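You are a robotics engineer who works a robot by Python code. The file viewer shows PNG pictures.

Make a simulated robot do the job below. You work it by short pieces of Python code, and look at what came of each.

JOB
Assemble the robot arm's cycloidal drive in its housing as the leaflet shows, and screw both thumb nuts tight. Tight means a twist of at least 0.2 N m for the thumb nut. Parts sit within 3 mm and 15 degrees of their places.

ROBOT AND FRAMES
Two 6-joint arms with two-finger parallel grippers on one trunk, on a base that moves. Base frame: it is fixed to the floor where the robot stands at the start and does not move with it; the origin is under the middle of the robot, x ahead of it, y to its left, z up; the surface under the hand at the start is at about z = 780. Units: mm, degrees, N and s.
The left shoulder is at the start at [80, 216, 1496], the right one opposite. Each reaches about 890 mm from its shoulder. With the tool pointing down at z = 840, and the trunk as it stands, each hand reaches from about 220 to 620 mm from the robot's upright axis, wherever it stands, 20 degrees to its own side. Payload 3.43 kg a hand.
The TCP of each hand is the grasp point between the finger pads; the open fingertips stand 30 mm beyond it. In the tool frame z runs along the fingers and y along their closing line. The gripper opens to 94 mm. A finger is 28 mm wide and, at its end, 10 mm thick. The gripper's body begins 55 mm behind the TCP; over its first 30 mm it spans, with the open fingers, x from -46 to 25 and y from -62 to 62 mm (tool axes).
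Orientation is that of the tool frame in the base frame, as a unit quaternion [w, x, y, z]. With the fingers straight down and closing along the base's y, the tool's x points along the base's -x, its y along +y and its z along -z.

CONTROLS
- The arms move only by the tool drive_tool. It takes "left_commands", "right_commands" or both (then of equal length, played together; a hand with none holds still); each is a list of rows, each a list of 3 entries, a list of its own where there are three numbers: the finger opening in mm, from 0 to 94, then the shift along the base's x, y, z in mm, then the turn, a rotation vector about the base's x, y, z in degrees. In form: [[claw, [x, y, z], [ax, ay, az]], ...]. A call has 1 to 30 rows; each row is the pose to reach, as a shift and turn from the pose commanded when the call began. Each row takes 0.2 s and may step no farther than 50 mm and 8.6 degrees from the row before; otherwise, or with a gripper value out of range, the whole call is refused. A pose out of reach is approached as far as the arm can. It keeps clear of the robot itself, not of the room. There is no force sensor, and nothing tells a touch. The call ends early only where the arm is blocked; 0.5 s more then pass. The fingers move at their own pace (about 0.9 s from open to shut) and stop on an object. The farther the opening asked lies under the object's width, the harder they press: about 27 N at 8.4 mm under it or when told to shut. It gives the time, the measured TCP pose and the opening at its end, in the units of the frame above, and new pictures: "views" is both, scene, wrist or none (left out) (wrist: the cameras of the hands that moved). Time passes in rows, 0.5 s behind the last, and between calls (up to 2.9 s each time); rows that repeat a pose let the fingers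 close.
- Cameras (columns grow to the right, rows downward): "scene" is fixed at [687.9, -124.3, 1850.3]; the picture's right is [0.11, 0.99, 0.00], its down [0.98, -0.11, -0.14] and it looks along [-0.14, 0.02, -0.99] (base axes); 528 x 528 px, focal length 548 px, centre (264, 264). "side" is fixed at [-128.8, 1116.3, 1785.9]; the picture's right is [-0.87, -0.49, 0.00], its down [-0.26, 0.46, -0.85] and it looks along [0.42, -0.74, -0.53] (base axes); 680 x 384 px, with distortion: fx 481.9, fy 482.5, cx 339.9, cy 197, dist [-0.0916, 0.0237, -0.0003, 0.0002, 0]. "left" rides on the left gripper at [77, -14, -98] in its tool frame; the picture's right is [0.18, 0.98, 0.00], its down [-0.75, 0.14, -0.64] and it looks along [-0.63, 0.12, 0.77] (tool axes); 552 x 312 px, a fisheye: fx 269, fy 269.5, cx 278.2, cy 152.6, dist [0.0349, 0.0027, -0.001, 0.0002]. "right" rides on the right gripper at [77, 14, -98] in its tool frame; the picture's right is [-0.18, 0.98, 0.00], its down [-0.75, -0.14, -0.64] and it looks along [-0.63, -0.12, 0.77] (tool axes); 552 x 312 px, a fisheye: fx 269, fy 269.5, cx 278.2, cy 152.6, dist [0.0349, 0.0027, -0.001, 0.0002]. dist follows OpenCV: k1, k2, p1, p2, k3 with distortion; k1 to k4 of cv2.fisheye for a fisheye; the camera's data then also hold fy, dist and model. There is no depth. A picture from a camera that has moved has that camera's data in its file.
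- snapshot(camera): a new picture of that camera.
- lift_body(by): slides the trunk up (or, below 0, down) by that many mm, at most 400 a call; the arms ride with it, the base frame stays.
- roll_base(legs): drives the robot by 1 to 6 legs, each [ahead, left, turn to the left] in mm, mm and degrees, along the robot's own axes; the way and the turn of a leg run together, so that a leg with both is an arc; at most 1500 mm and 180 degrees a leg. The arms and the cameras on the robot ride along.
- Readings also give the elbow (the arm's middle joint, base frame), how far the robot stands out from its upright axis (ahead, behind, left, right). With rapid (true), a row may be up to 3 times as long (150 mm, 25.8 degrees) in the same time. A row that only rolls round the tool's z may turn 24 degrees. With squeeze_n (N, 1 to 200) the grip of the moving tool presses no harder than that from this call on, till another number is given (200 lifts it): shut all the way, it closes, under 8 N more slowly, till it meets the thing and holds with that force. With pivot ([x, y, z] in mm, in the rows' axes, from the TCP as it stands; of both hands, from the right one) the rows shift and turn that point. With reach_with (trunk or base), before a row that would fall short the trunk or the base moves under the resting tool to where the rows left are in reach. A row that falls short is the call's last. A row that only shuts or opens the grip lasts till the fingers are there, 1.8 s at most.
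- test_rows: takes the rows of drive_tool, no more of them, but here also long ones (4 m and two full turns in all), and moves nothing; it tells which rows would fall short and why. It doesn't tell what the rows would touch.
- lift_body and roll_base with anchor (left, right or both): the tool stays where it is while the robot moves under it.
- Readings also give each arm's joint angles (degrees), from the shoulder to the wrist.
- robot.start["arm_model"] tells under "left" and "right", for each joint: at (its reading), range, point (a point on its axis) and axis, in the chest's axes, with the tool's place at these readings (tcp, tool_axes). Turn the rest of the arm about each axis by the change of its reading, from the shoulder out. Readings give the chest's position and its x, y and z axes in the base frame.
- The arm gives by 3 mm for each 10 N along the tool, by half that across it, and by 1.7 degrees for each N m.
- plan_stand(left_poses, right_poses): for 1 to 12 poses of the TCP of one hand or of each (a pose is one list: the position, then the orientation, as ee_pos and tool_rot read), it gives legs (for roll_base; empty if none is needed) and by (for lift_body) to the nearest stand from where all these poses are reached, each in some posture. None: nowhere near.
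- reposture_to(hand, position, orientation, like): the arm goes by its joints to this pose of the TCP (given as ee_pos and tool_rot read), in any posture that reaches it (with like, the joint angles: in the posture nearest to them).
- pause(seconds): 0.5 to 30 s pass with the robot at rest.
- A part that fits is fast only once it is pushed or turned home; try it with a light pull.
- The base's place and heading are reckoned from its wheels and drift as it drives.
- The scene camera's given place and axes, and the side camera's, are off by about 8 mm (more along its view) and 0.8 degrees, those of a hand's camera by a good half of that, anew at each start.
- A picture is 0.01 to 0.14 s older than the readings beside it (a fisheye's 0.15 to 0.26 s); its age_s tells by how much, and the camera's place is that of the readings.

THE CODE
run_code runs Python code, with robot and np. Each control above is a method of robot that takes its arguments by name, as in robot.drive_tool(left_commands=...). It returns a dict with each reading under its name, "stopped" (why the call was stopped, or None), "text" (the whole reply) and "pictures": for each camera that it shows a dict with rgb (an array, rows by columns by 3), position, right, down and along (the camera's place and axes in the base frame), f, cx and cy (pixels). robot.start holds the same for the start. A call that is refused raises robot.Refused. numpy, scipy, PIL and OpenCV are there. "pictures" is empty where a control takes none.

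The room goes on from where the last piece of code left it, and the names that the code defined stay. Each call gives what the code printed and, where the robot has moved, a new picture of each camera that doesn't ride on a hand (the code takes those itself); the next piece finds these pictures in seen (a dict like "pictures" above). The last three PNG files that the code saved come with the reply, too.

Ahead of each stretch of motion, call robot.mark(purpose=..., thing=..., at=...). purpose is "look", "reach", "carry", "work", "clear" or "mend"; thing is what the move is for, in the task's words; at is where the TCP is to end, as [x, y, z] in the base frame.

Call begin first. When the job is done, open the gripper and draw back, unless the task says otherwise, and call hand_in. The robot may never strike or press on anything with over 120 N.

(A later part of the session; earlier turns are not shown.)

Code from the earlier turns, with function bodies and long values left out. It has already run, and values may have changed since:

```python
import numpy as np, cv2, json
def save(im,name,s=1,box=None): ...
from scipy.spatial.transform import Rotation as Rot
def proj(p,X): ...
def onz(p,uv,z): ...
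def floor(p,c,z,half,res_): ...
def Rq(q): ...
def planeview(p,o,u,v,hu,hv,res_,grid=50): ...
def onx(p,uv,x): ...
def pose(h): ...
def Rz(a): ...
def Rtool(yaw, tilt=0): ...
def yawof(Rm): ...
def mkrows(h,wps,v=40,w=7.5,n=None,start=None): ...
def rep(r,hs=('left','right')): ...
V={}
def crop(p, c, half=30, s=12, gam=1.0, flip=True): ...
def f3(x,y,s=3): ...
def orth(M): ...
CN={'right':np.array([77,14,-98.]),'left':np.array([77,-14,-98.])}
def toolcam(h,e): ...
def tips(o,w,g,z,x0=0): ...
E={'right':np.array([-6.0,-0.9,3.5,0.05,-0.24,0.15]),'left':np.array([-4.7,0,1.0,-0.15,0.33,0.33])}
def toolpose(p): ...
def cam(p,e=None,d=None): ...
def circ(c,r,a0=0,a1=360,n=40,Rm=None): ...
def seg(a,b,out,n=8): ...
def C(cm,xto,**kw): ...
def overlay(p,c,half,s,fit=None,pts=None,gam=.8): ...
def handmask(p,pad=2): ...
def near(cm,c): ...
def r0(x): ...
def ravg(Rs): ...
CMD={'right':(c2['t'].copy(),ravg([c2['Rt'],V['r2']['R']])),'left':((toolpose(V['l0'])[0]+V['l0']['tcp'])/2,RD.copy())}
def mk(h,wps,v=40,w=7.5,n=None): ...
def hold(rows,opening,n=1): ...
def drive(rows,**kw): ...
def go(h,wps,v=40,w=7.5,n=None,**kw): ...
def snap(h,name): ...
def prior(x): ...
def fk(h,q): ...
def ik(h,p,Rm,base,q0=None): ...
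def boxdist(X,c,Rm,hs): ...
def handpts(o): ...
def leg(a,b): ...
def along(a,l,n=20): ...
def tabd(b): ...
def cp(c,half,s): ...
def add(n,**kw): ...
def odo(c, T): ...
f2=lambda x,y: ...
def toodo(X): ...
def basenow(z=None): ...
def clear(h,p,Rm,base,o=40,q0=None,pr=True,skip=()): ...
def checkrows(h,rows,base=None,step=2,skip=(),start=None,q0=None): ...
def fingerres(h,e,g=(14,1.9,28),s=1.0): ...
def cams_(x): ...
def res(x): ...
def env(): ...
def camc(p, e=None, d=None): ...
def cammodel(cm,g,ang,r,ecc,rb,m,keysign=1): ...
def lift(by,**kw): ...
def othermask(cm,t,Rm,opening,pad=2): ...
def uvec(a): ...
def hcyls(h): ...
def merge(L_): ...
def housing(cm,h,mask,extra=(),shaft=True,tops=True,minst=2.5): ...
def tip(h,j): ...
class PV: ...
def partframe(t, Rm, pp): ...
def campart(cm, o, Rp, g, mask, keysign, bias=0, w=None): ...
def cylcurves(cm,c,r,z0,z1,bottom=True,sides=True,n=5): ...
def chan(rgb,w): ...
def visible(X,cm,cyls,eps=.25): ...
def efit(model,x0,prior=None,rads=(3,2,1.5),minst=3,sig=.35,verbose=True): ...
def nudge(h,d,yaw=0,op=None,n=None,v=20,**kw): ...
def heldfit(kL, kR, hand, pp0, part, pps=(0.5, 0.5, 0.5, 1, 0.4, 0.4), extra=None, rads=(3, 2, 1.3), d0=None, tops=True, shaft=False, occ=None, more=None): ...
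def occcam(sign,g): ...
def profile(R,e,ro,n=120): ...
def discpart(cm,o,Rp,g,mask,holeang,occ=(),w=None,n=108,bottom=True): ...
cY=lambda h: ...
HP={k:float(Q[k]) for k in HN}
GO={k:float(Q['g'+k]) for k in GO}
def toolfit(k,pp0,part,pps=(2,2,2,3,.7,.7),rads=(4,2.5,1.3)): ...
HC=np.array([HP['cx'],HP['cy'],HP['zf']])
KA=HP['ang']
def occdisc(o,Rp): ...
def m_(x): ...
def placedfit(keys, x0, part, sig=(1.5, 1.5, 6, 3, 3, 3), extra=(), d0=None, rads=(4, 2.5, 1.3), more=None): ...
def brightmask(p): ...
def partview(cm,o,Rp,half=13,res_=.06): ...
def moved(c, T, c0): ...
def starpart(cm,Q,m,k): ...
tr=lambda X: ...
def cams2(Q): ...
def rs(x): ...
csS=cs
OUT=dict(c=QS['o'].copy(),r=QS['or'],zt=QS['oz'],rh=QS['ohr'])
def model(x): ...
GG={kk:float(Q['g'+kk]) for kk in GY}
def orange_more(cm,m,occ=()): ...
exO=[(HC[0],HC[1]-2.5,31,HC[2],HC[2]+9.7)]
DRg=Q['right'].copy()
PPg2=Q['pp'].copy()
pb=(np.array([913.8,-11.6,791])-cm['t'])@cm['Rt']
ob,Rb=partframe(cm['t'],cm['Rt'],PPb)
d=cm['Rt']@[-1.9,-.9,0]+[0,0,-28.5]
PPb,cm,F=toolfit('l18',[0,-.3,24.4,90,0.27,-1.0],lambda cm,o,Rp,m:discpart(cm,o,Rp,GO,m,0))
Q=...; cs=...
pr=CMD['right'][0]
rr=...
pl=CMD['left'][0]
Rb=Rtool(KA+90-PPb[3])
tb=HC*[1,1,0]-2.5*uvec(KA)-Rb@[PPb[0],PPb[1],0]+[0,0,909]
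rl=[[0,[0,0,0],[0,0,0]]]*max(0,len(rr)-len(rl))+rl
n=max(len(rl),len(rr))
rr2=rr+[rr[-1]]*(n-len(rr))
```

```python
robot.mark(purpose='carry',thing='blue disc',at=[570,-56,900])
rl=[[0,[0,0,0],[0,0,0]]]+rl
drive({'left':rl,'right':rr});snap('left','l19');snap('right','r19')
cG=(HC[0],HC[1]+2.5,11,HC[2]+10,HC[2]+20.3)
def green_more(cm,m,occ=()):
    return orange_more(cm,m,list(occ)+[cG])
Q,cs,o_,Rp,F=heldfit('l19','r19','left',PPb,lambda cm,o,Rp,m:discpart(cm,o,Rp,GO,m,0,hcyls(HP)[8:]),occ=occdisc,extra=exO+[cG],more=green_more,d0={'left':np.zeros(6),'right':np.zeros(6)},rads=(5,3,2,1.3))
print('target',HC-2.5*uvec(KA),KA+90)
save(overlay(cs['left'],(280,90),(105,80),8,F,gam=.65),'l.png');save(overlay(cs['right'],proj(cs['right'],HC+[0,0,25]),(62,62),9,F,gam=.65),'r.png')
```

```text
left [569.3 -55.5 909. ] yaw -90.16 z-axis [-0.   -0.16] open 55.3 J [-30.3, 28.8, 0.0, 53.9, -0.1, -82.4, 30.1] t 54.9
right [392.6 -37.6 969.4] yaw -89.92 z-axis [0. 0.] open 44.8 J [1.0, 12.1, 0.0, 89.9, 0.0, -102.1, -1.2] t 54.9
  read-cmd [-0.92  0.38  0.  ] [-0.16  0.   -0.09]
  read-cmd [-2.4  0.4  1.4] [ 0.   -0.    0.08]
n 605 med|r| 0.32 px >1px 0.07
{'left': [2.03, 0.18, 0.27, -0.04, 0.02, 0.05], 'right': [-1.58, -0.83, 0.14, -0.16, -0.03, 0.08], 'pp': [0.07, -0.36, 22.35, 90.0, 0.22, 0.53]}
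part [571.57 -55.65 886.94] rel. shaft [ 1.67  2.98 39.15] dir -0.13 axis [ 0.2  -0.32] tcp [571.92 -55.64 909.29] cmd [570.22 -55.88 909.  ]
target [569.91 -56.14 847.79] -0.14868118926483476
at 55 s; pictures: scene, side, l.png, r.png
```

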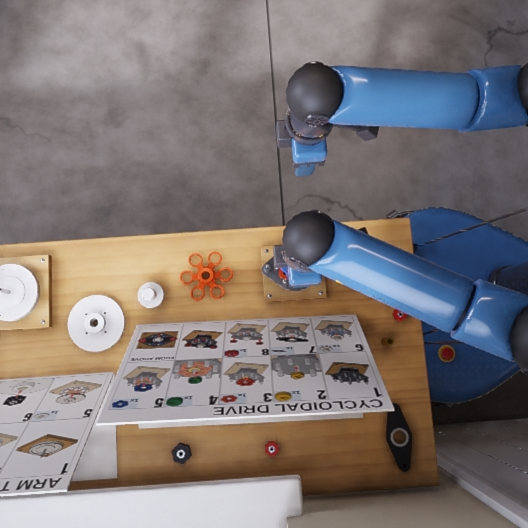

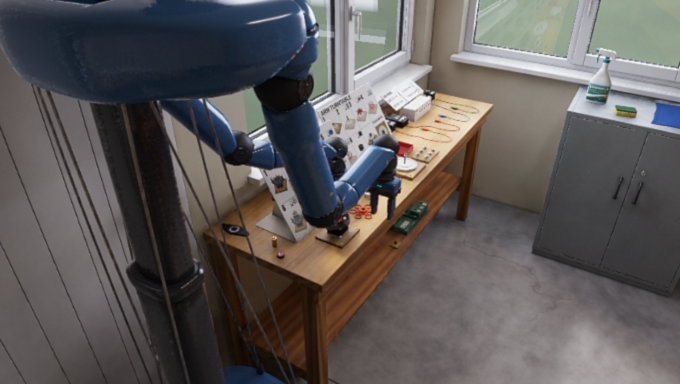

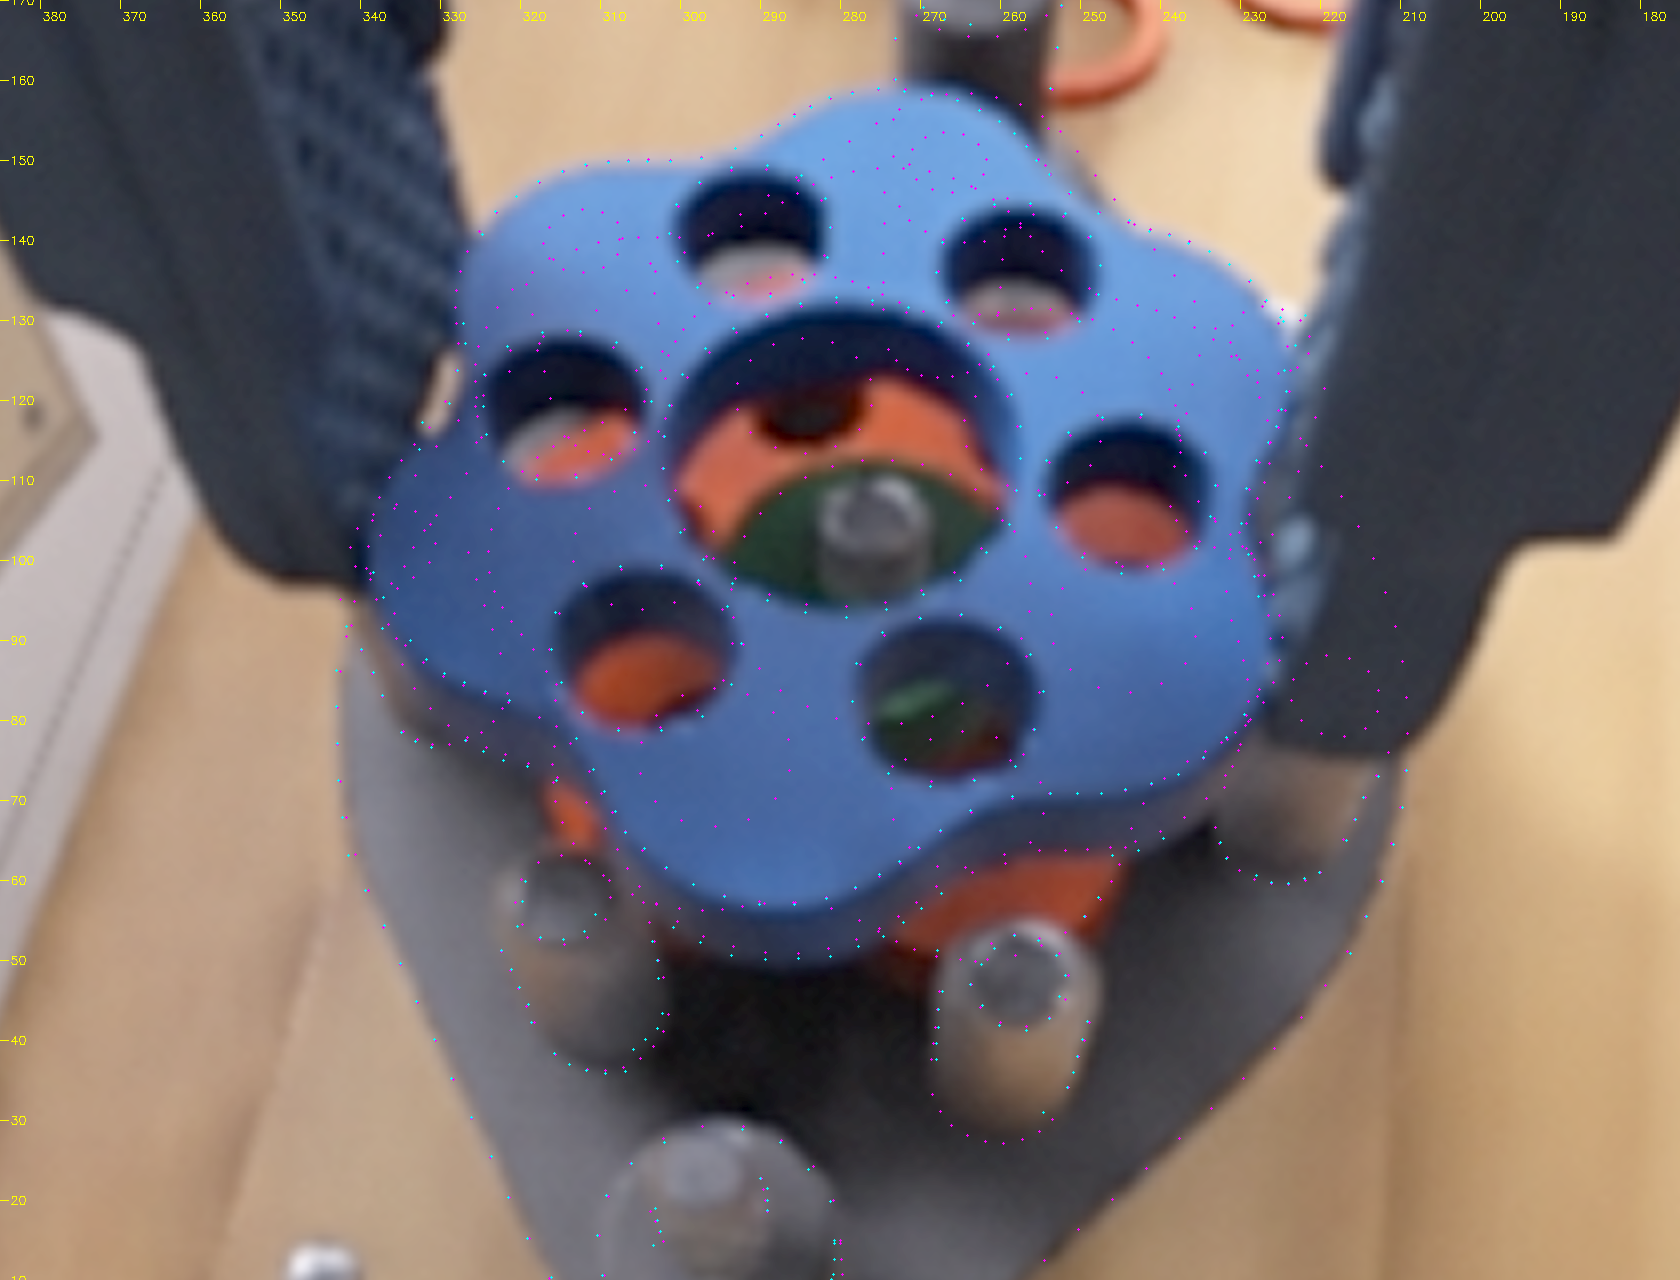

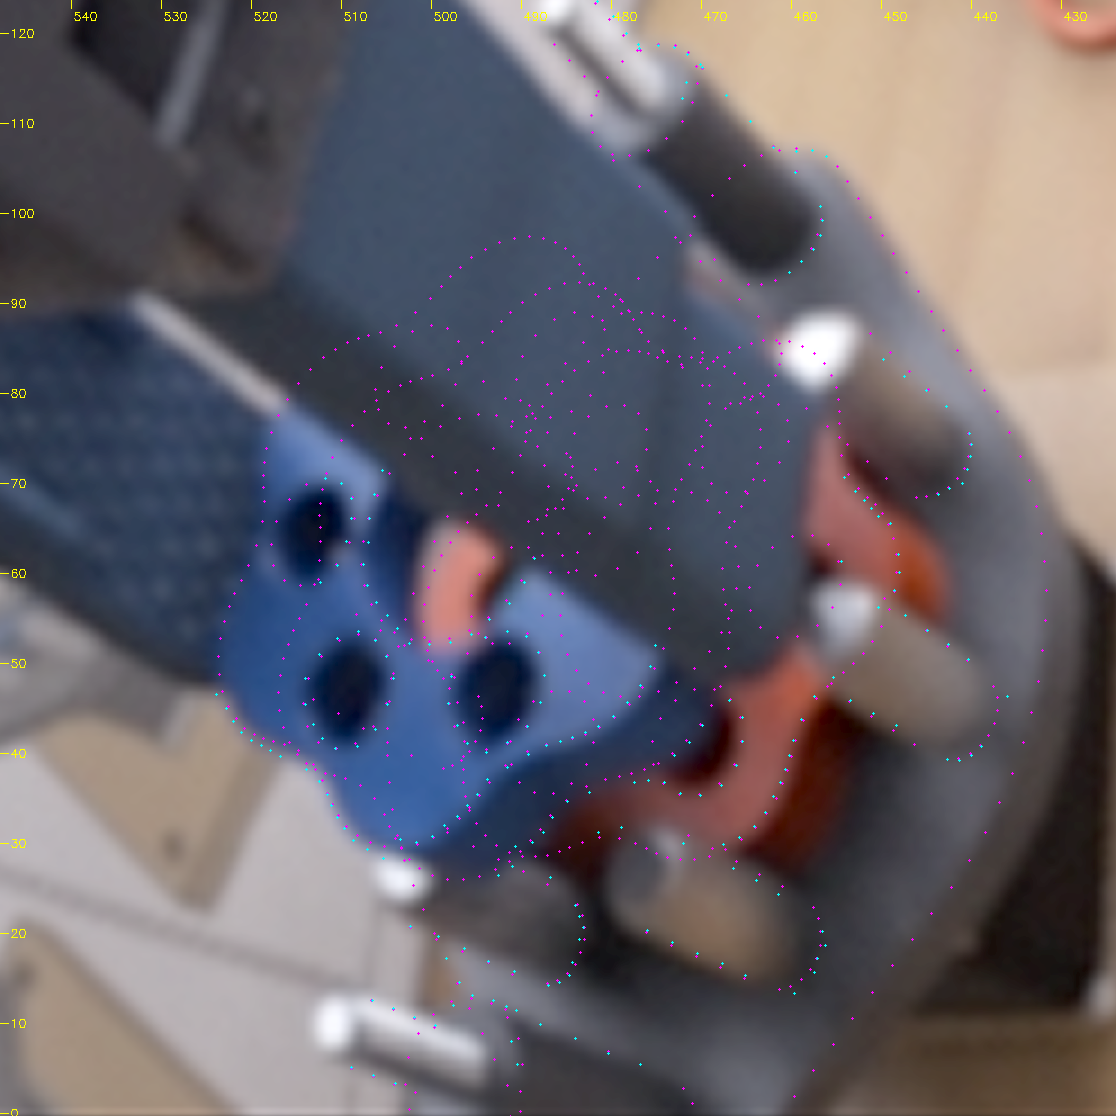

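```python
p0,R0=CMD['left'];d=np.array([-1.67,-.45,0])
go('left',[(p0+d+[0,0,-3],R0,0),(p0+d+[0,0,-9.8],R0,0)],v=3.6)
snap('left','l20');snap('right','r20')
Q,cs,o_,Rp,F=heldfit('l20','r20','left',Q['pp'],lambda cm,o,Rp,m:discpart(cm,o,Rp,GO,m,0,hcyls(HP)),occ=occdisc,extra=exO+[cG],more=green_more,d0={'left':Q['left'],'right':Q['right']})
save(crop(V['l20'],(280,100),(90,75),8,.65)[0],'l.png')
```

```text
left [567.5 -56.2 898. ] yaw -90.16 z-axis [-0.   -0.16] open 55.3 J [-30.4, 29.8, 0.0, 50.4, -0.1, -80.0, 30.2] t 56.0
  read-cmd [-1.05  0.13 -1.2 ] [-0.16  0.   -0.09]
n 583 med|r| 0.30 px >1px 0.07
{'left': [1.55, -0.47, 1.61, -0.08, -0.06, 0.04], 'right': [-1.46, -0.96, -0.04, -0.24, -0.03, 0.12], 'pp': [0.07, -0.34, 22.29, 90.01, 0.08, 0.58]}
part [569.87 -56.48 877.98] rel. shaft [-0.03  2.16 30.19] dir -0.21 axis [-0.   -0.41] tcp [570.18 -56.48 900.27] cmd [568.55 -56.33 899.2 ]
at 56 s; pictures: scene, side, l.png
```

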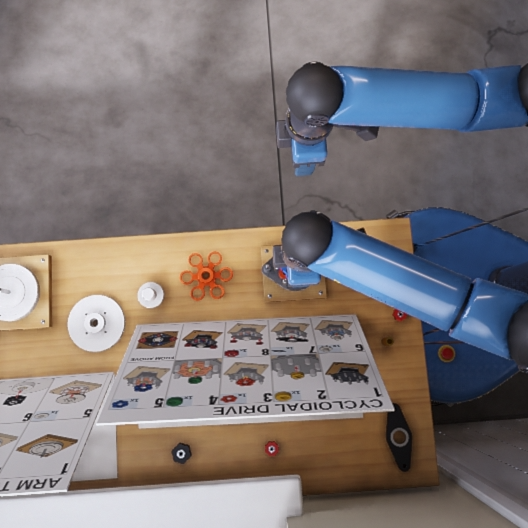

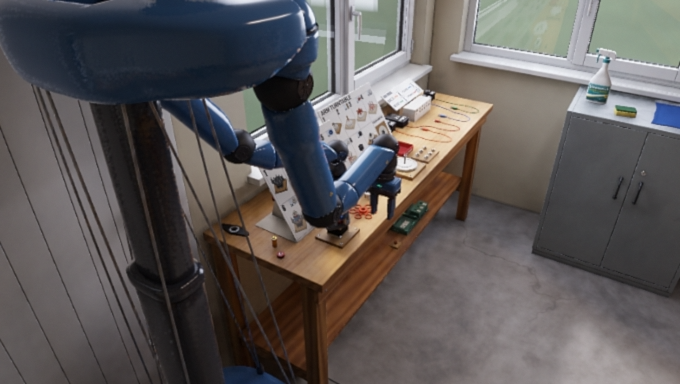

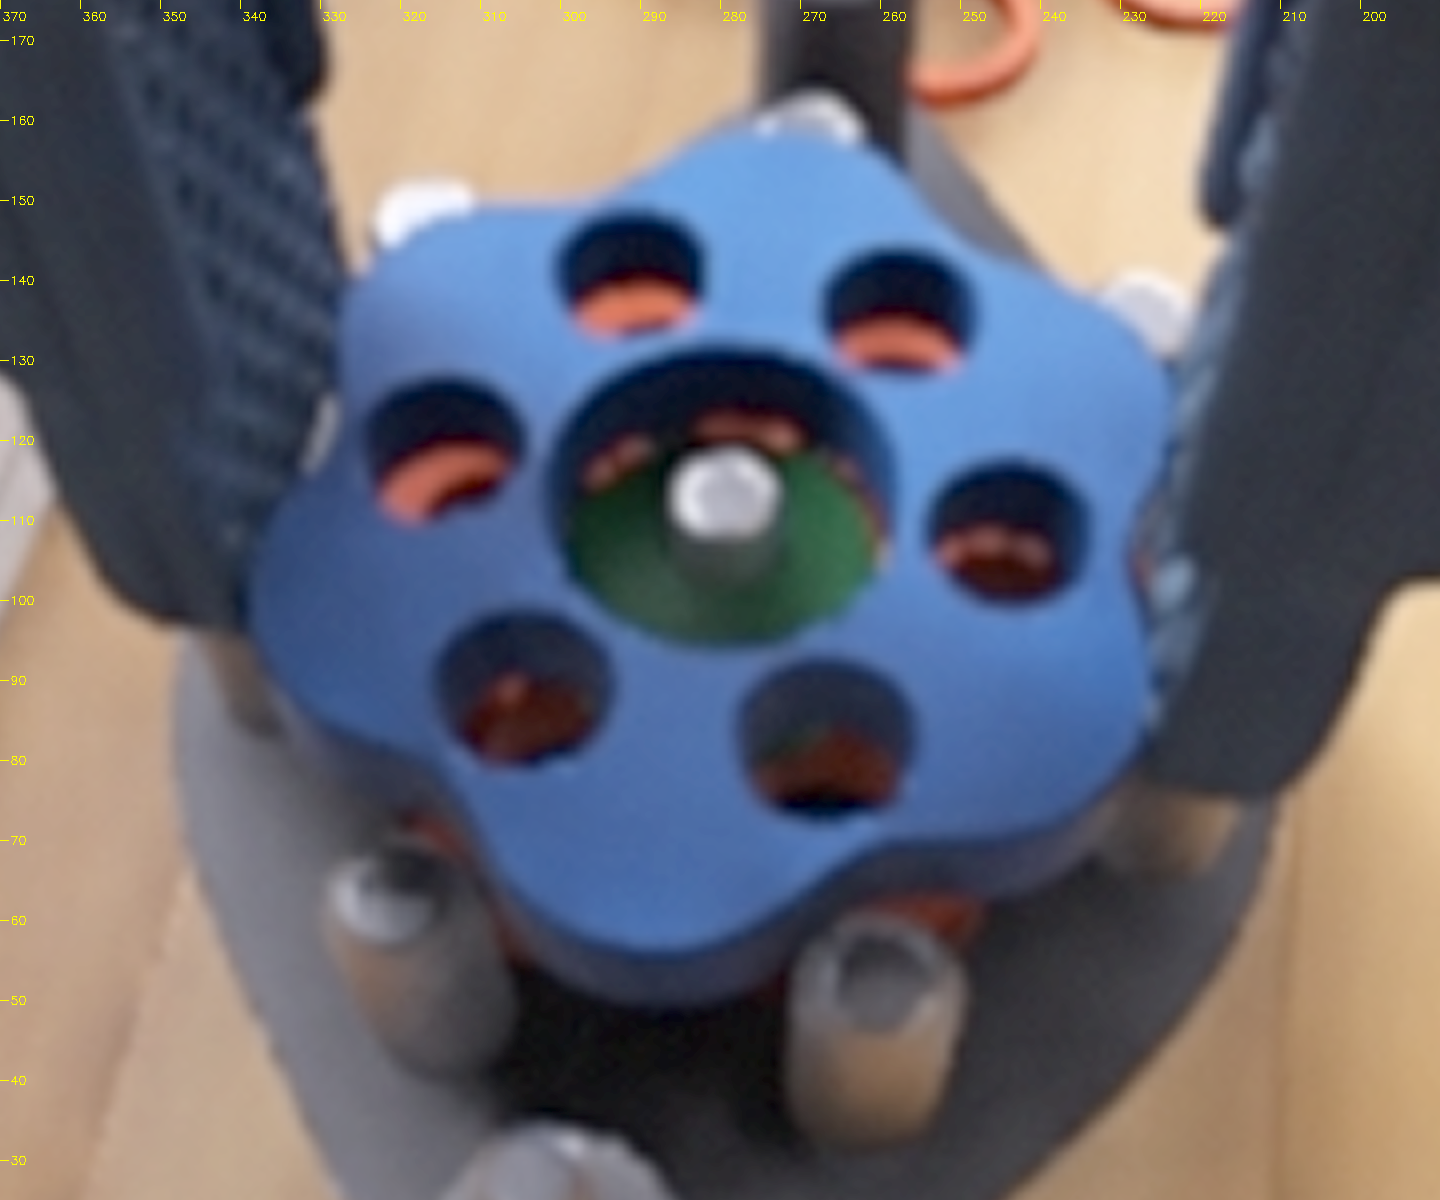

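```python
d=[.2,.3,-.9]
drive({'left':[[0,d,[0,0,0]],[0,d,[0,0,0]],[63,d,[0,0,0]]]})
snap('left','l21');snap('right','r21')
exB=[(HC[0],HC[1]+2.5,31,HC[2]+10,HC[2]+19.7)]
Qd,cs,F=placedfit(['l21','r21'],list(HC-2.5*uvec(KA)+[0,0,19.7])+[KA+90,0,0],lambda cm,o,Rp,m:discpart(cm,o,Rp,GO,m,0,hcyls(HP),bottom=False),extra=exO+exB,d0={'l21':Q['left'],'r21':Q['right']})
save(np.hstack([overlay(cs['l21'],(280,100),(75,70),7,F,gam=.7),overlay(cs['r21'],(478,62),(44,49),10,F,gam=.7)]),'a.png')
```

```text
left [567.6 -56.6 898. ] yaw -90.00 z-axis [ 0.   -0.16] open 62.7 J [-30.3, 29.9, 0.0, 50.1, -0.1, -79.9, 30.4] t 57.0
  read-cmd [-1.15 -0.57 -0.3 ] [-0.16  0.    0.07]
n 619 med|r| 0.30 px >1px 0.08
{'p': [569.81, -56.81, 867.65, 1.26, 0.61, -0.11], 'l21': [1.77, -0.47, 0.65, -0.11, -0.17, 0.12], 'r21': [-1.6, -0.57, 0.33, -0.26, -0.06, 0.11]} rel. shaft [-0.09  1.83 19.86]
at 57 s; pictures: scene, side, a.png
```

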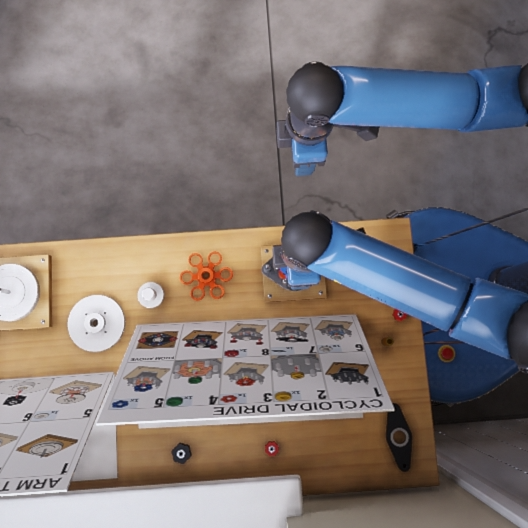

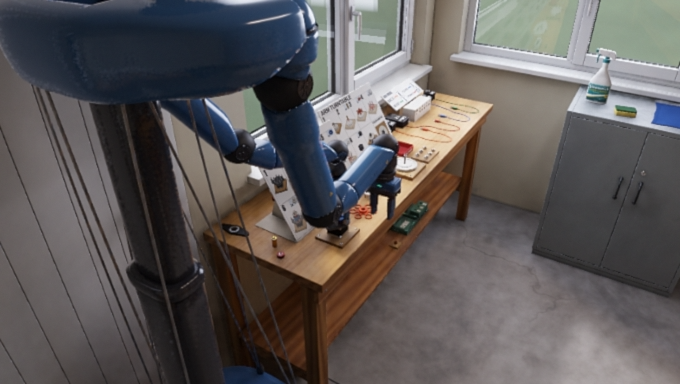

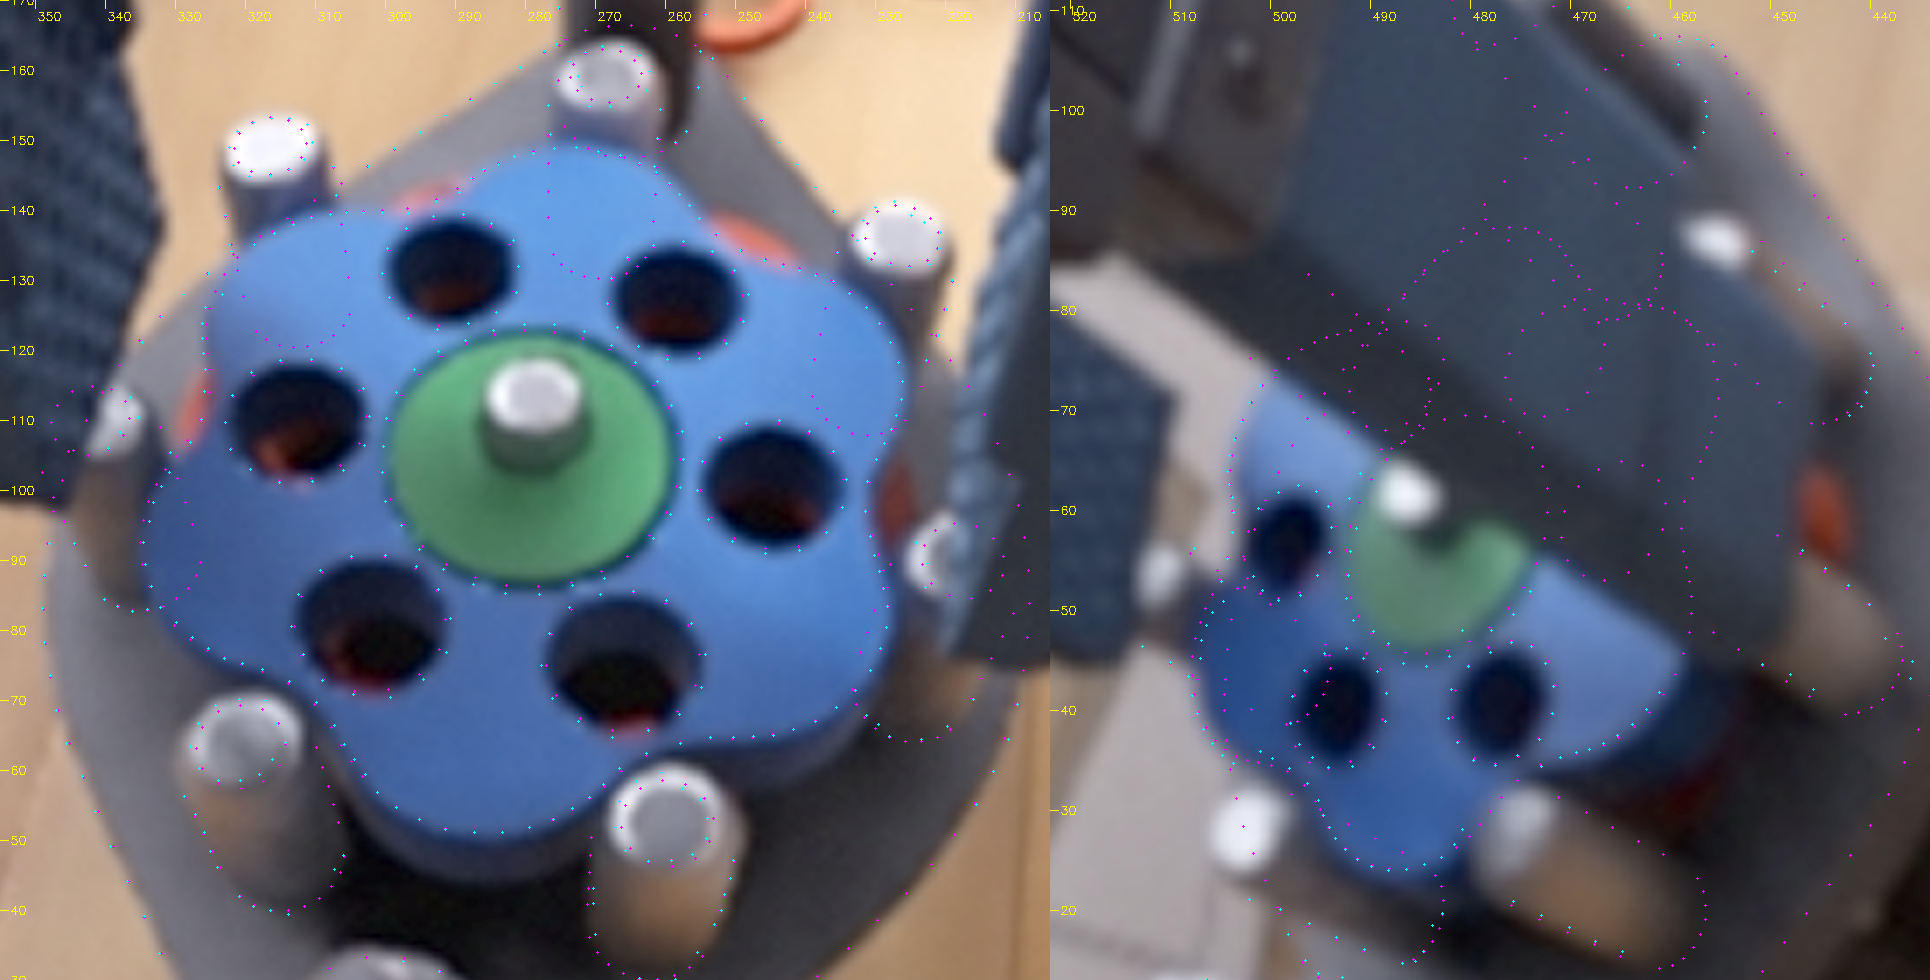

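```python
BLU=Qd['p'].copy();CMD['left']=(cs['l21']['t'].copy(),CMD['left'][1]);CMD['right']=(cs['r21']['t'].copy(),CMD['right'][1])
c2,c3=csS['r2'],csS['r3'];oc=OUT['c']
for c,us in((c2,[f3(750,508),f3(822,472),f3(684,478)]),(c3,[cp((380,130),(140,75),6)(1452,192)])):
    for u in us: d=onz(c,u,783)-oc;print('pin foot r %.1f a %.1f'%(np.hypot(*d[:2]),np.degrees(np.arctan2(d[1],d[0]))))
def bridgepart(cm,o,Rp,g,mask,occ=(),bottom=True):
    be=np.degrees(np.arccos((g['R']-g['re'])/g['D']));L_=[];ex=Rp[:,0]
    for s in(0,180):
        q=o+g['D']*(Rp@uvec(s));L_+=[circ(q,g['re'],s-be,s+be,n=12,Rm=Rp),circ(o,g['R'],s+be,s+180-be,n=6,Rm=Rp)]
        for k in(1,-1): u=Rp@uvec(s+k*be);L_.append(seg(o+g['R']*u,q+g['re']*u,u,16))
    P,T,O=merge(L_);out=[C(cm,(P,T,O),mask=mask,ok=visible(P,cm,occ),minst=2)]
    facing=np.sum(O*(cm['position']-P),1)/np.linalg.norm((cm['position']-P)[:,:2],axis=1);out[0]['ok']&=facing<-.05
    if bottom: Pb=P-Rp[:,2]*g['h'];out.append(C(cm,(Pb,T,O),mask=mask,ok=(facing>.25)&visible(Pb,cm,occ),wt=.7))
    xt=merge([circ(o,g['ro'],n=36,Rm=Rp),circ(o,g['ri'],n=28,Rm=Rp)]);out.append(C(cm,xt,mask=mask,ok=visible(xt[0],cm,occ)))
    xt=merge([circ(o+s*g['D']*ex,g['rh'],n=12,Rm=Rp) for s in(1,-1)]);out.append(C(cm,xt,mask=mask,ok=visible(xt[0],cm,occ),minst=1.5));return out
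GB=dict(R=23.,re=9.5,D=51.45,h=7.,ro=17.,ri=12.,rh=3.8)
pv=PV();pv.add('c',[893,113,789],[4,4,1.5]);pv.add('a',3.5,3)
for k,v in GB.items(): pv.add(k,v,{'D':.1}.get(k,1.5))
kb=['l3','l4','l6']
def model(x):
    Q=pv.get(x);return sum([bridgepart(camc(V[k]),Q['c'],Rz(Q['a']),Q,None) for k in kb],[])
x,sd_,F=efit(model,pv.x,pv.prior,rads=(4,3,2));QB=pv.get(x);print({k:np.round(v,2).tolist() for k,v in QB.items()})
save(np.hstack([overlay(camc(V['l4']),(45,45),(45,45),9,F,gam=.6),crop(V['r2'],(300,175),(45,45),9,.6)[0]]),'a.png')
for zz,tl_ in((1250,27),(1270,30),(1285,33),(1300,37)):
    b=basenow(zz);print(zz)
    for z in(812,840): clear('left',[893,113,z],Rtool(3.5),b,60)
    Rm=Rtool(-75,tl_);tipc=np.array([oc[0],oc[1],817]);clear('right',tipc-28*Rm[:,2],Rm,b,40,q0=[-15,57,0,20,0,-50,0])
```

```text
pin foot r 18.9 a 173.6
pin foot r 18.9 a -123.7
pin foot r 18.5 a 114.9
pin foot r 18.5 a -124.0
n 416 med|r| 0.29 px >1px 0.23
{'c': [895.38, 101.92, 801.31], 'a': 3.75, 'R': 23.09, 're': 8.95, 'D': 51.33, 'h': 9.43, 'ro': 15.63, 'ri': 15.62, 'rh': 5.56}
1250
left [893. 113. 812.] err 16.2 [  13.  -10.    0.  129.   -0. -115.   81.] [(48.0, 'fore', 'knob'), (49.0, 'upper', 'knob'), (50.0, 'body', 'wall'), (50.0, 'body', 'wall2')]
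left [893. 113. 840.] err 31.1 [  13.  -11.    0.  133.   -0. -115.   81.] [(40.0, 'cam', 'leaf'), (40.0, 'fore', 'knob'), (50.0, 'body', 'wall'), (51.0, 'upper', 'knob')]
right [ 593.15 -324.47  841.95] err 3.3 [-15.  65.   0.  12.  -0. -50.   0.] [(30.0, 'fing', 'leaf'), (63.0, 'body', 'leaf'), (64.0, 'cam', 'housing'), (101.0, 'cam', 'leaf')]
1270
left [893. 113. 812.] err 5.4 [  13.   -9.    0.  125.   -0. -115.   81.] [(43.0, 'fore', 'knob'), (46.0, 'elb', 'knob'), (48.0, 'upper', 'knob'), (50.0, 'body', 'wall')]
left [893. 113. 840.] err 20.5 [  13.  -10.    0.  130.   -0. -115.   81.] [(37.0, 'fore', 'knob'), (40.0, 'cam', 'leaf'), (42.0, 'elb', 'knob'), (50.0, 'body', 'wall')]
right [ 592.81 -323.22  841.25] err 2.5 [-15.  63.   0.  12.  -0. -45.   0.] [(30.0, 'fing', 'leaf'), (60.0, 'cam', 'housing'), (63.0, 'body', 'leaf'), (98.0, 'cam', 'leaf')]
1285
left [893. 113. 812.] err 0.0 [  13.   -9.    0.  123.   -0. -114.   81.] [(39.0, 'elb', 'knob'), (39.0, 'fore', 'knob'), (48.0, 'upper', 'knob'), (50.0, 'body', 'wall')]
left [893. 113. 840.] err 12.5 [  13.   -9.    0.  127.   -0. -115.   81.] [(34.0, 'fore', 'knob'), (35.0, 'elb', 'knob'), (40.0, 'cam', 'leaf'), (50.0, 'body', 'wall')]
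right [ 592.49 -322.01  840.48] err 1.3 [-15.  61.   0.  12.  -0. -40.   0.] [(29.0, 'fing', 'leaf'), (56.0, 'cam', 'housing'), (62.0, 'body', 'leaf'), (95.0, 'cam', 'leaf')]
1300
left [893. 113. 812.] err 0.0 [  13.  -10.    0.  121.   -0. -111.   81.] [(34.0, 'elb', 'knob'), (35.0, 'fore', 'knob'), (50.0, 'body', 'wall'), (50.0, 'body', 'wall2')]
left [893. 113. 840.] err 4.4 [  13.   -9.    0.  125.   -0. -115.   81.] [(29.0, 'elb', 'knob'), (31.0, 'fore', 'knob'), (40.0, 'cam', 'leaf'), (49.0, 'upper', 'knob')]
right [ 592.08 -320.47  839.36] err 0.0 [-15.  56.   0.  17.  -0. -36.   0.] [(29.0, 'fing', 'leaf'), (52.0, 'cam', 'housing'), (60.0, 'body', 'leaf'), (85.0, 'fore', 'housing')]
at 57 s; pictures: a.png
```

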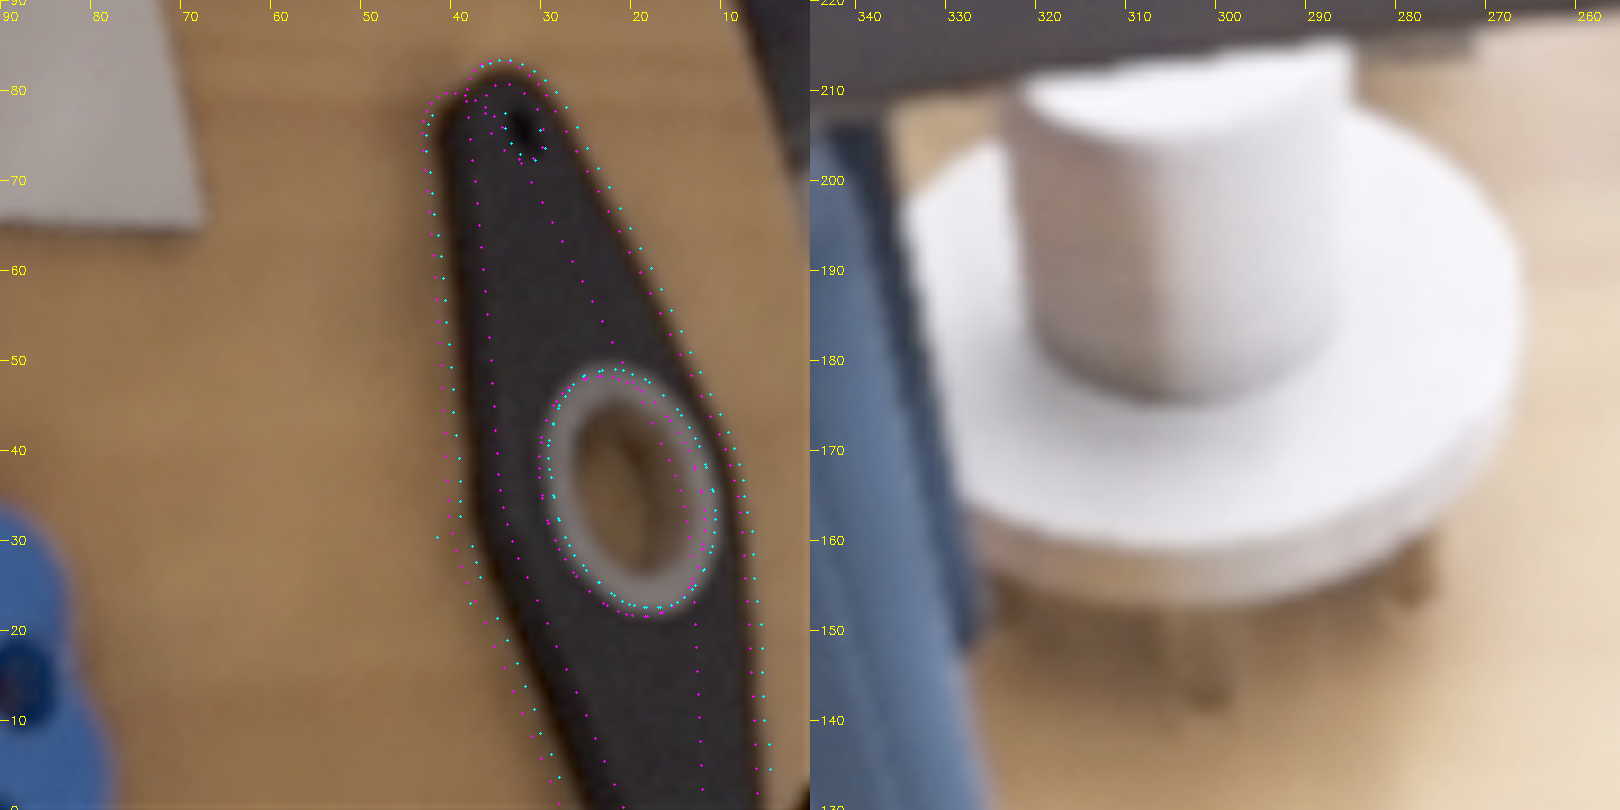

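```python
ZL=1215;bH=basenow();bL=basenow(ZL);TILT=26
Ro=Rtool(-75,TILT);tipc=np.array([oc[0],oc[1],817]);pO=tipc-28*Ro[:,2];hovO=pO-38*Ro[:,2]+[0,0,8]
clear('right',pO,Ro,bL,40,q0=[-15,57,0,20,0,-50,0]);clear('right',hovO,Ro,bL,40,q0=[-15,57,0,20,0,-50,0])
Rpl=Rtool(-70,TILT);ppl=HC+[0,0,36]-28*Rpl[:,2];q_,_,ptsR=ik('right',ppl,Rpl,bL);print('place',ppl,np.round(q_),ptsR[3])
def allpts(h,p,Rm,base,o):
    q,err,pts=ik(h,p,Rm,base);hp=handpts(o);X=[np.r_[hp['fing'],hp['body']]@Rm.T+p,[Rm@(CN[h]+[3,0,-8])+p],np.linspace(p-Rm[:,2]*140,pts[5],5),np.linspace(pts[4],pts[5],12),np.linspace(pts[3],pts[4],3),np.linspace(pts[1],pts[3],8)]
    return np.concatenate(X),np.concatenate([np.full(len(a),r) for a,r in zip(X,(0,22,42,43,51,56))])
def armgap(A,B): return (np.linalg.norm(A[0][:,None]-B[0][None],axis=2)-A[1][:,None]-B[1][None]).min()
A=allpts('right',ppl,Rpl,bL,30);A2=allpts('right',ppl+[0,0,40],Rpl,bL,30)
for p,yw,tl_ in(([665,80,935],-125,35),([680,85,930],-130,38),([690,110,925],-130,38),([660,70,925],-135,40)):
    Rm=Rtool(yw,tl_);print('--',p,yw,tl_)
    clear('left',p,Rm,bH,80);clear('left',p,Rm,bL,80);B=allpts('left',np.array(p,float),Rm,bL,80)
    tc=toolcam('left',E['left']);uv=proj(tc,(HC+[0,0,30]-p)@Rm);print('gap',round(armgap(A,B)),round(armgap(A2,B)),'housing px',uv,'dist',np.linalg.norm((HC+[0,0,30]-p)@Rm-tc['position']).round())
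```

```text
right [ 593.26 -324.89  842.17] err 0.0 [-15.  62.   0.  24.  -0. -61.   0.] [(30.0, 'fing', 'leaf'), (64.0, 'body', 'leaf'), (65.0, 'cam', 'housing'), (93.0, 'elb', 'housing')]
right [ 588.95 -308.8   884.32] err 0.0 [-15.  55.   0.  47.  -0. -76.   0.] [(56.0, 'fing', 'leaf'), (65.0, 'cam', 'housing'), (79.0, 'elb', 'housing'), (87.0, 'fore', 'housing')]
place [565.7  -47.1  908.95] [ -21.   17.    0.  121.   -0. -113.    1.] [450.24 259.84 879.86]
-- [665, 80, 935] -125 35
left [665.  80. 935.] err 0.0 [-24. -19.   0. 109.   7. -56. -13.] [(16.0, 'fing', 'leaf'), (43.0, 'body', 'leaf'), (66.0, 'elb', 'knob'), (74.0, 'fing', 'housing')]
left [665.  80. 935.] err 4.4 [ -24.    1.    0.  147.    7. -114.   -6.] [(16.0, 'fing', 'leaf'), (43.0, 'body', 'leaf'), (46.0, 'upper', 'knob'), (74.0, 'fing', 'housing')]
gap 63 78 housing px [263.42 136.8 ] dist 298.0
-- [680, 85, 930] -130 38
left [680.  85. 930.] err 0.0 [-18. -21.   0. 109.  16. -53. -27.] [(5.0, 'fing', 'leaf'), (32.0, 'body', 'leaf'), (62.0, 'elb', 'knob'), (70.0, 'fore', 'knob')]
left [680.  85. 930.] err 12.1 [ -18.   -2.    0.  147.   15. -110.  -13.] [(5.0, 'fing', 'leaf'), (32.0, 'body', 'leaf'), (42.0, 'upper', 'knob'), (71.0, 'fing', 'rib2')]
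gap 79 98 housing px [268.54 136.6 ] dist 309.0
-- [690, 110, 925] -130 38
left [690. 110. 925.] err 0.0 [-18. -25.   0. 111.  17. -51. -29.] [(7.0, 'fing', 'leaf'), (44.0, 'body', 'leaf'), (65.0, 'elb', 'knob'), (70.0, 'fore', 'knob')]
left [690. 110. 925.] err 30.6 [ -16.   -5.    0.  147.   18. -109.  -14.] [(7.0, 'fing', 'leaf'), (41.0, 'upper', 'knob'), (44.0, 'body', 'leaf'), (74.0, 'fing', 'tube')]
gap 99 100 housing px [272.56 146.82] dist 333.0
-- [660, 70, 925] -135 40
left [660.  70. 925.] err 0.0 [-19. -17.   0. 105.  21. -52. -34.] [(23.0, 'fing', 'leaf'), (24.0, 'body', 'leaf'), (55.0, 'fing', 'housing'), (62.0, 'elb', 'knob')]
left [660.  70. 925.] err 0.0 [ -19.   -3.    0.  145.   17. -105.  -16.] [(23.0, 'fing', 'leaf'), (24.0, 'body', 'leaf'), (42.0, 'upper', 'knob'), (55.0, 'fing', 'housing')]
gap 65 79 housing px [289.49 131.98] dist 284.0
at 57 s; pictures: none, as the robot has not moved
```

```python
ZL=1230;DZ=ZL-bH[3];bL=basenow(ZL);TILT=28
Ro=Rtool(-75,TILT);pO=tipc-28*Ro[:,2];hovO=pO-36*Ro[:,2]+[0,0,8]
clear('right',pO,Ro,bL,40,q0=[-15,57,0,20,0,-50,0])
pW=np.array([652,52,930.]);RW=Rtool(-128,37)
for zz in(1491,1400,1300,ZL): clear('left',pW,RW,basenow(zz),75)
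Rpl=Rtool(-70,TILT);ppl=HC+[0,0,36]-28*Rpl[:,2];bM=basenow(1400);clear('right',ppl+[0,0,40],Rpl,bM,30,skip=['housing'])
B=allpts('left',pW,RW,bM,75);print('gap place',armgap(allpts('right',ppl,Rpl,bM,30),B),armgap(allpts('right',ppl+[0,0,25],Rpl,bM,30),B),'pick',armgap(allpts('right',pO,Ro,bL,40),allpts('left',pW,RW,bL,75)))
print('housing px',proj(toolcam('left',E['left']),(HC+[0,0,30]-pW)@RW))
pl=CMD['left'][0];pr=CMD['right'][0]
rl=mk('left',[(pl+[0,0,38],Rtool(-92,2),66),([610,-10,948],Rtool(-110,20),72),(pW,RW,75)],v=35)
rr=mk('right',[([470,-170,1070],Rtool(-82,12),42),(hovO-[0,0,DZ],Ro,40)],v=42)
n=max(len(rl),len(rr));rl+=[rl[-1]]*(n-len(rl));rr=[[45,[0,0,0],[0,0,0]]]*(n-len(rr))+rr
checkrows('left',rl[1:]);print(np.round([pl+a[1] for a in rl[:5]]).tolist())
ps=lambda h,rw:(CMD[h][0]+rw[1],Rot.from_rotvec(np.radians(rw[2])).as_matrix()@CMD[h][1])
print([round(armgap(allpts('left',*ps('left',a),bH,a[0]),allpts('right',*ps('right',b),bH,b[0]))) for a,b in zip(rl,rr)])
print(robot.test_rows(left_commands=rl,right_commands=rr)['text'])
```

```text
right [ 593.03 -324.05  841.72] err 0.0 [-15.  60.   0.  27.  -0. -58.   0.] [(30.0, 'fing', 'leaf'), (62.0, 'cam', 'housing'), (63.0, 'body', 'leaf'), (91.0, 'elb', 'housing')]
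left [652.  52. 930.] err 0.0 [-23. -14.   0. 104.  11. -54. -19.] [(28.0, 'fing', 'leaf'), (29.0, 'body', 'leaf'), (50.0, 'fing', 'housing'), (68.0, 'elb', 'knob')]
left [652.  52. 930.] err 0.0 [-23. -14.   0. 120.  10. -71. -15.] [(28.0, 'fing', 'leaf'), (29.0, 'body', 'leaf'), (46.0, 'elb', 'knob'), (49.0, 'upper', 'knob')]
left [652.  52. 930.] err 0.0 [-23.  -8.   0. 134.   9. -90. -12.] [(28.0, 'fing', 'leaf'), (29.0, 'body', 'leaf'), (41.0, 'upper', 'knob'), (50.0, 'fing', 'housing')]
left [652.  52. 930.] err 0.0 [ -23.    0.    0.  141.    9. -105.  -10.] [(28.0, 'fing', 'leaf'), (29.0, 'body', 'leaf'), (46.0, 'upper', 'knob'), (50.0, 'fing', 'housing')]
right [565.4  -46.28 948.51] err 0.0 [-21.   5.   0. 108.  -0. -85.   1.] [(117.0, 'fing', 'leaf'), (131.0, 'body', 'rib2'), (141.0, 'fing', 'rib2'), (149.0, 'body', 'leaf')]
gap place 47.53119787531276 50.842437637439566 pick 99.85559762763424
housing px [268.31 127.2 ]
left 10 rows; min [((14.0, 'fing', 'housing'), 0, np.float64(0.0)), ((17.0, 'fing', 'housing'), 1, np.float64(0.0))] max err 0.0 end q [-23. -14.   0. 104.  11. -55. -19.]
[[570.0, -57.0, 921.0], [571.0, -56.0, 940.0], [580.0, -46.0, 944.0], [594.0, -29.0, 947.0], [609.0, -12.0, 948.0]]
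[68, 56, 63, 101, 110, 130, 162, 197, 216, 222, 228]
every row is in reach
at 57 s; pictures: scene, side
```

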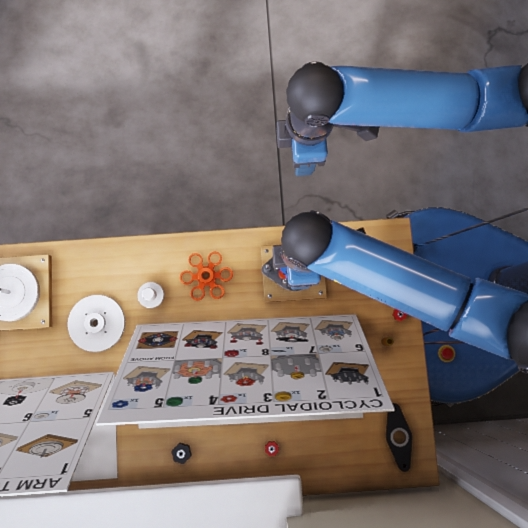

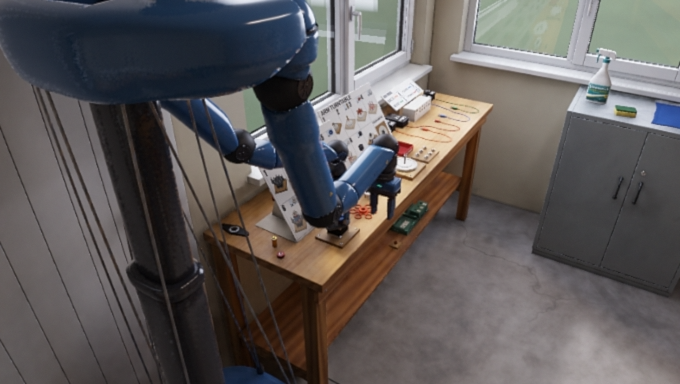

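```python
robot.mark(purpose='reach',thing='white output',at=[float(a) for a in pO])
drive({'left':rl,'right':rr});snap('right','r22')
r=lift(float(DZ),anchor='left');print(r['text'][-200:])
snap('right','r23');snap('left','l22')
save(V['r23']['rgb'][::-1,::-1].copy(),'r.png',3);save(V['l22']['rgb'][::-1,::-1].copy(),'l.png',3)
```

```text
left [649.8  53.1 928.6] yaw -127.92 z-axis [-21.16 -27.26] open 74.4 J [-23.6, -14.3, 0.0, 104.1, 10.4, -54.2, -17.6] t 59.9
right [ 588.2 -308.3 1144.1] yaw -74.98 z-axis [  7.05 -25.88] open 39.3 J [-15.2, 52.5, 0.0, 48.4, -0.1, -73.1, 0.2] t 59.9
  read-cmd [-2.2  1.1 -1.4] [-0.08 -0.05  0.08]
  read-cmd [-0.46 -0.58  1.99] [ 0.12 -0.09  0.02]
left [650.3  52.5 928.7] yaw -127.81 z-axis [-21.04 -27.24] open 74.4 J [-23.5, -0.2, 0.0, 141.3, 8.7, -104.9, -9.2] t 64.3
right [ 589.3 -307.4  882.9] yaw -74.98 z-axis [  7.05 -25.88] open 39.3 J [-15.2, 52.6, 0.0, 48.2, -0.1, -72.9, 0.2] t 64.3
trunk moved -258.39999999999986 [615.7, 471.4, 1232.2]
  read-cmd right [ 0.64  0.32 -0.81]
  read-cmd left [-1.7  0.5 -1.3]
ot x, y, heading: [618.1, 472.5, -90.0]
stands out: [813.0, 360.0, 372.0, 316.0]
chest position: [615.7, 471.4, 1232.2]
chest axes: [[-0.0017, -1.0, -0.0002], [1.0, -0.0017, 0.0], [0.0, -0.0002, 1.0]]
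at 64 s; pictures: scene, side, r.png, l.png
```

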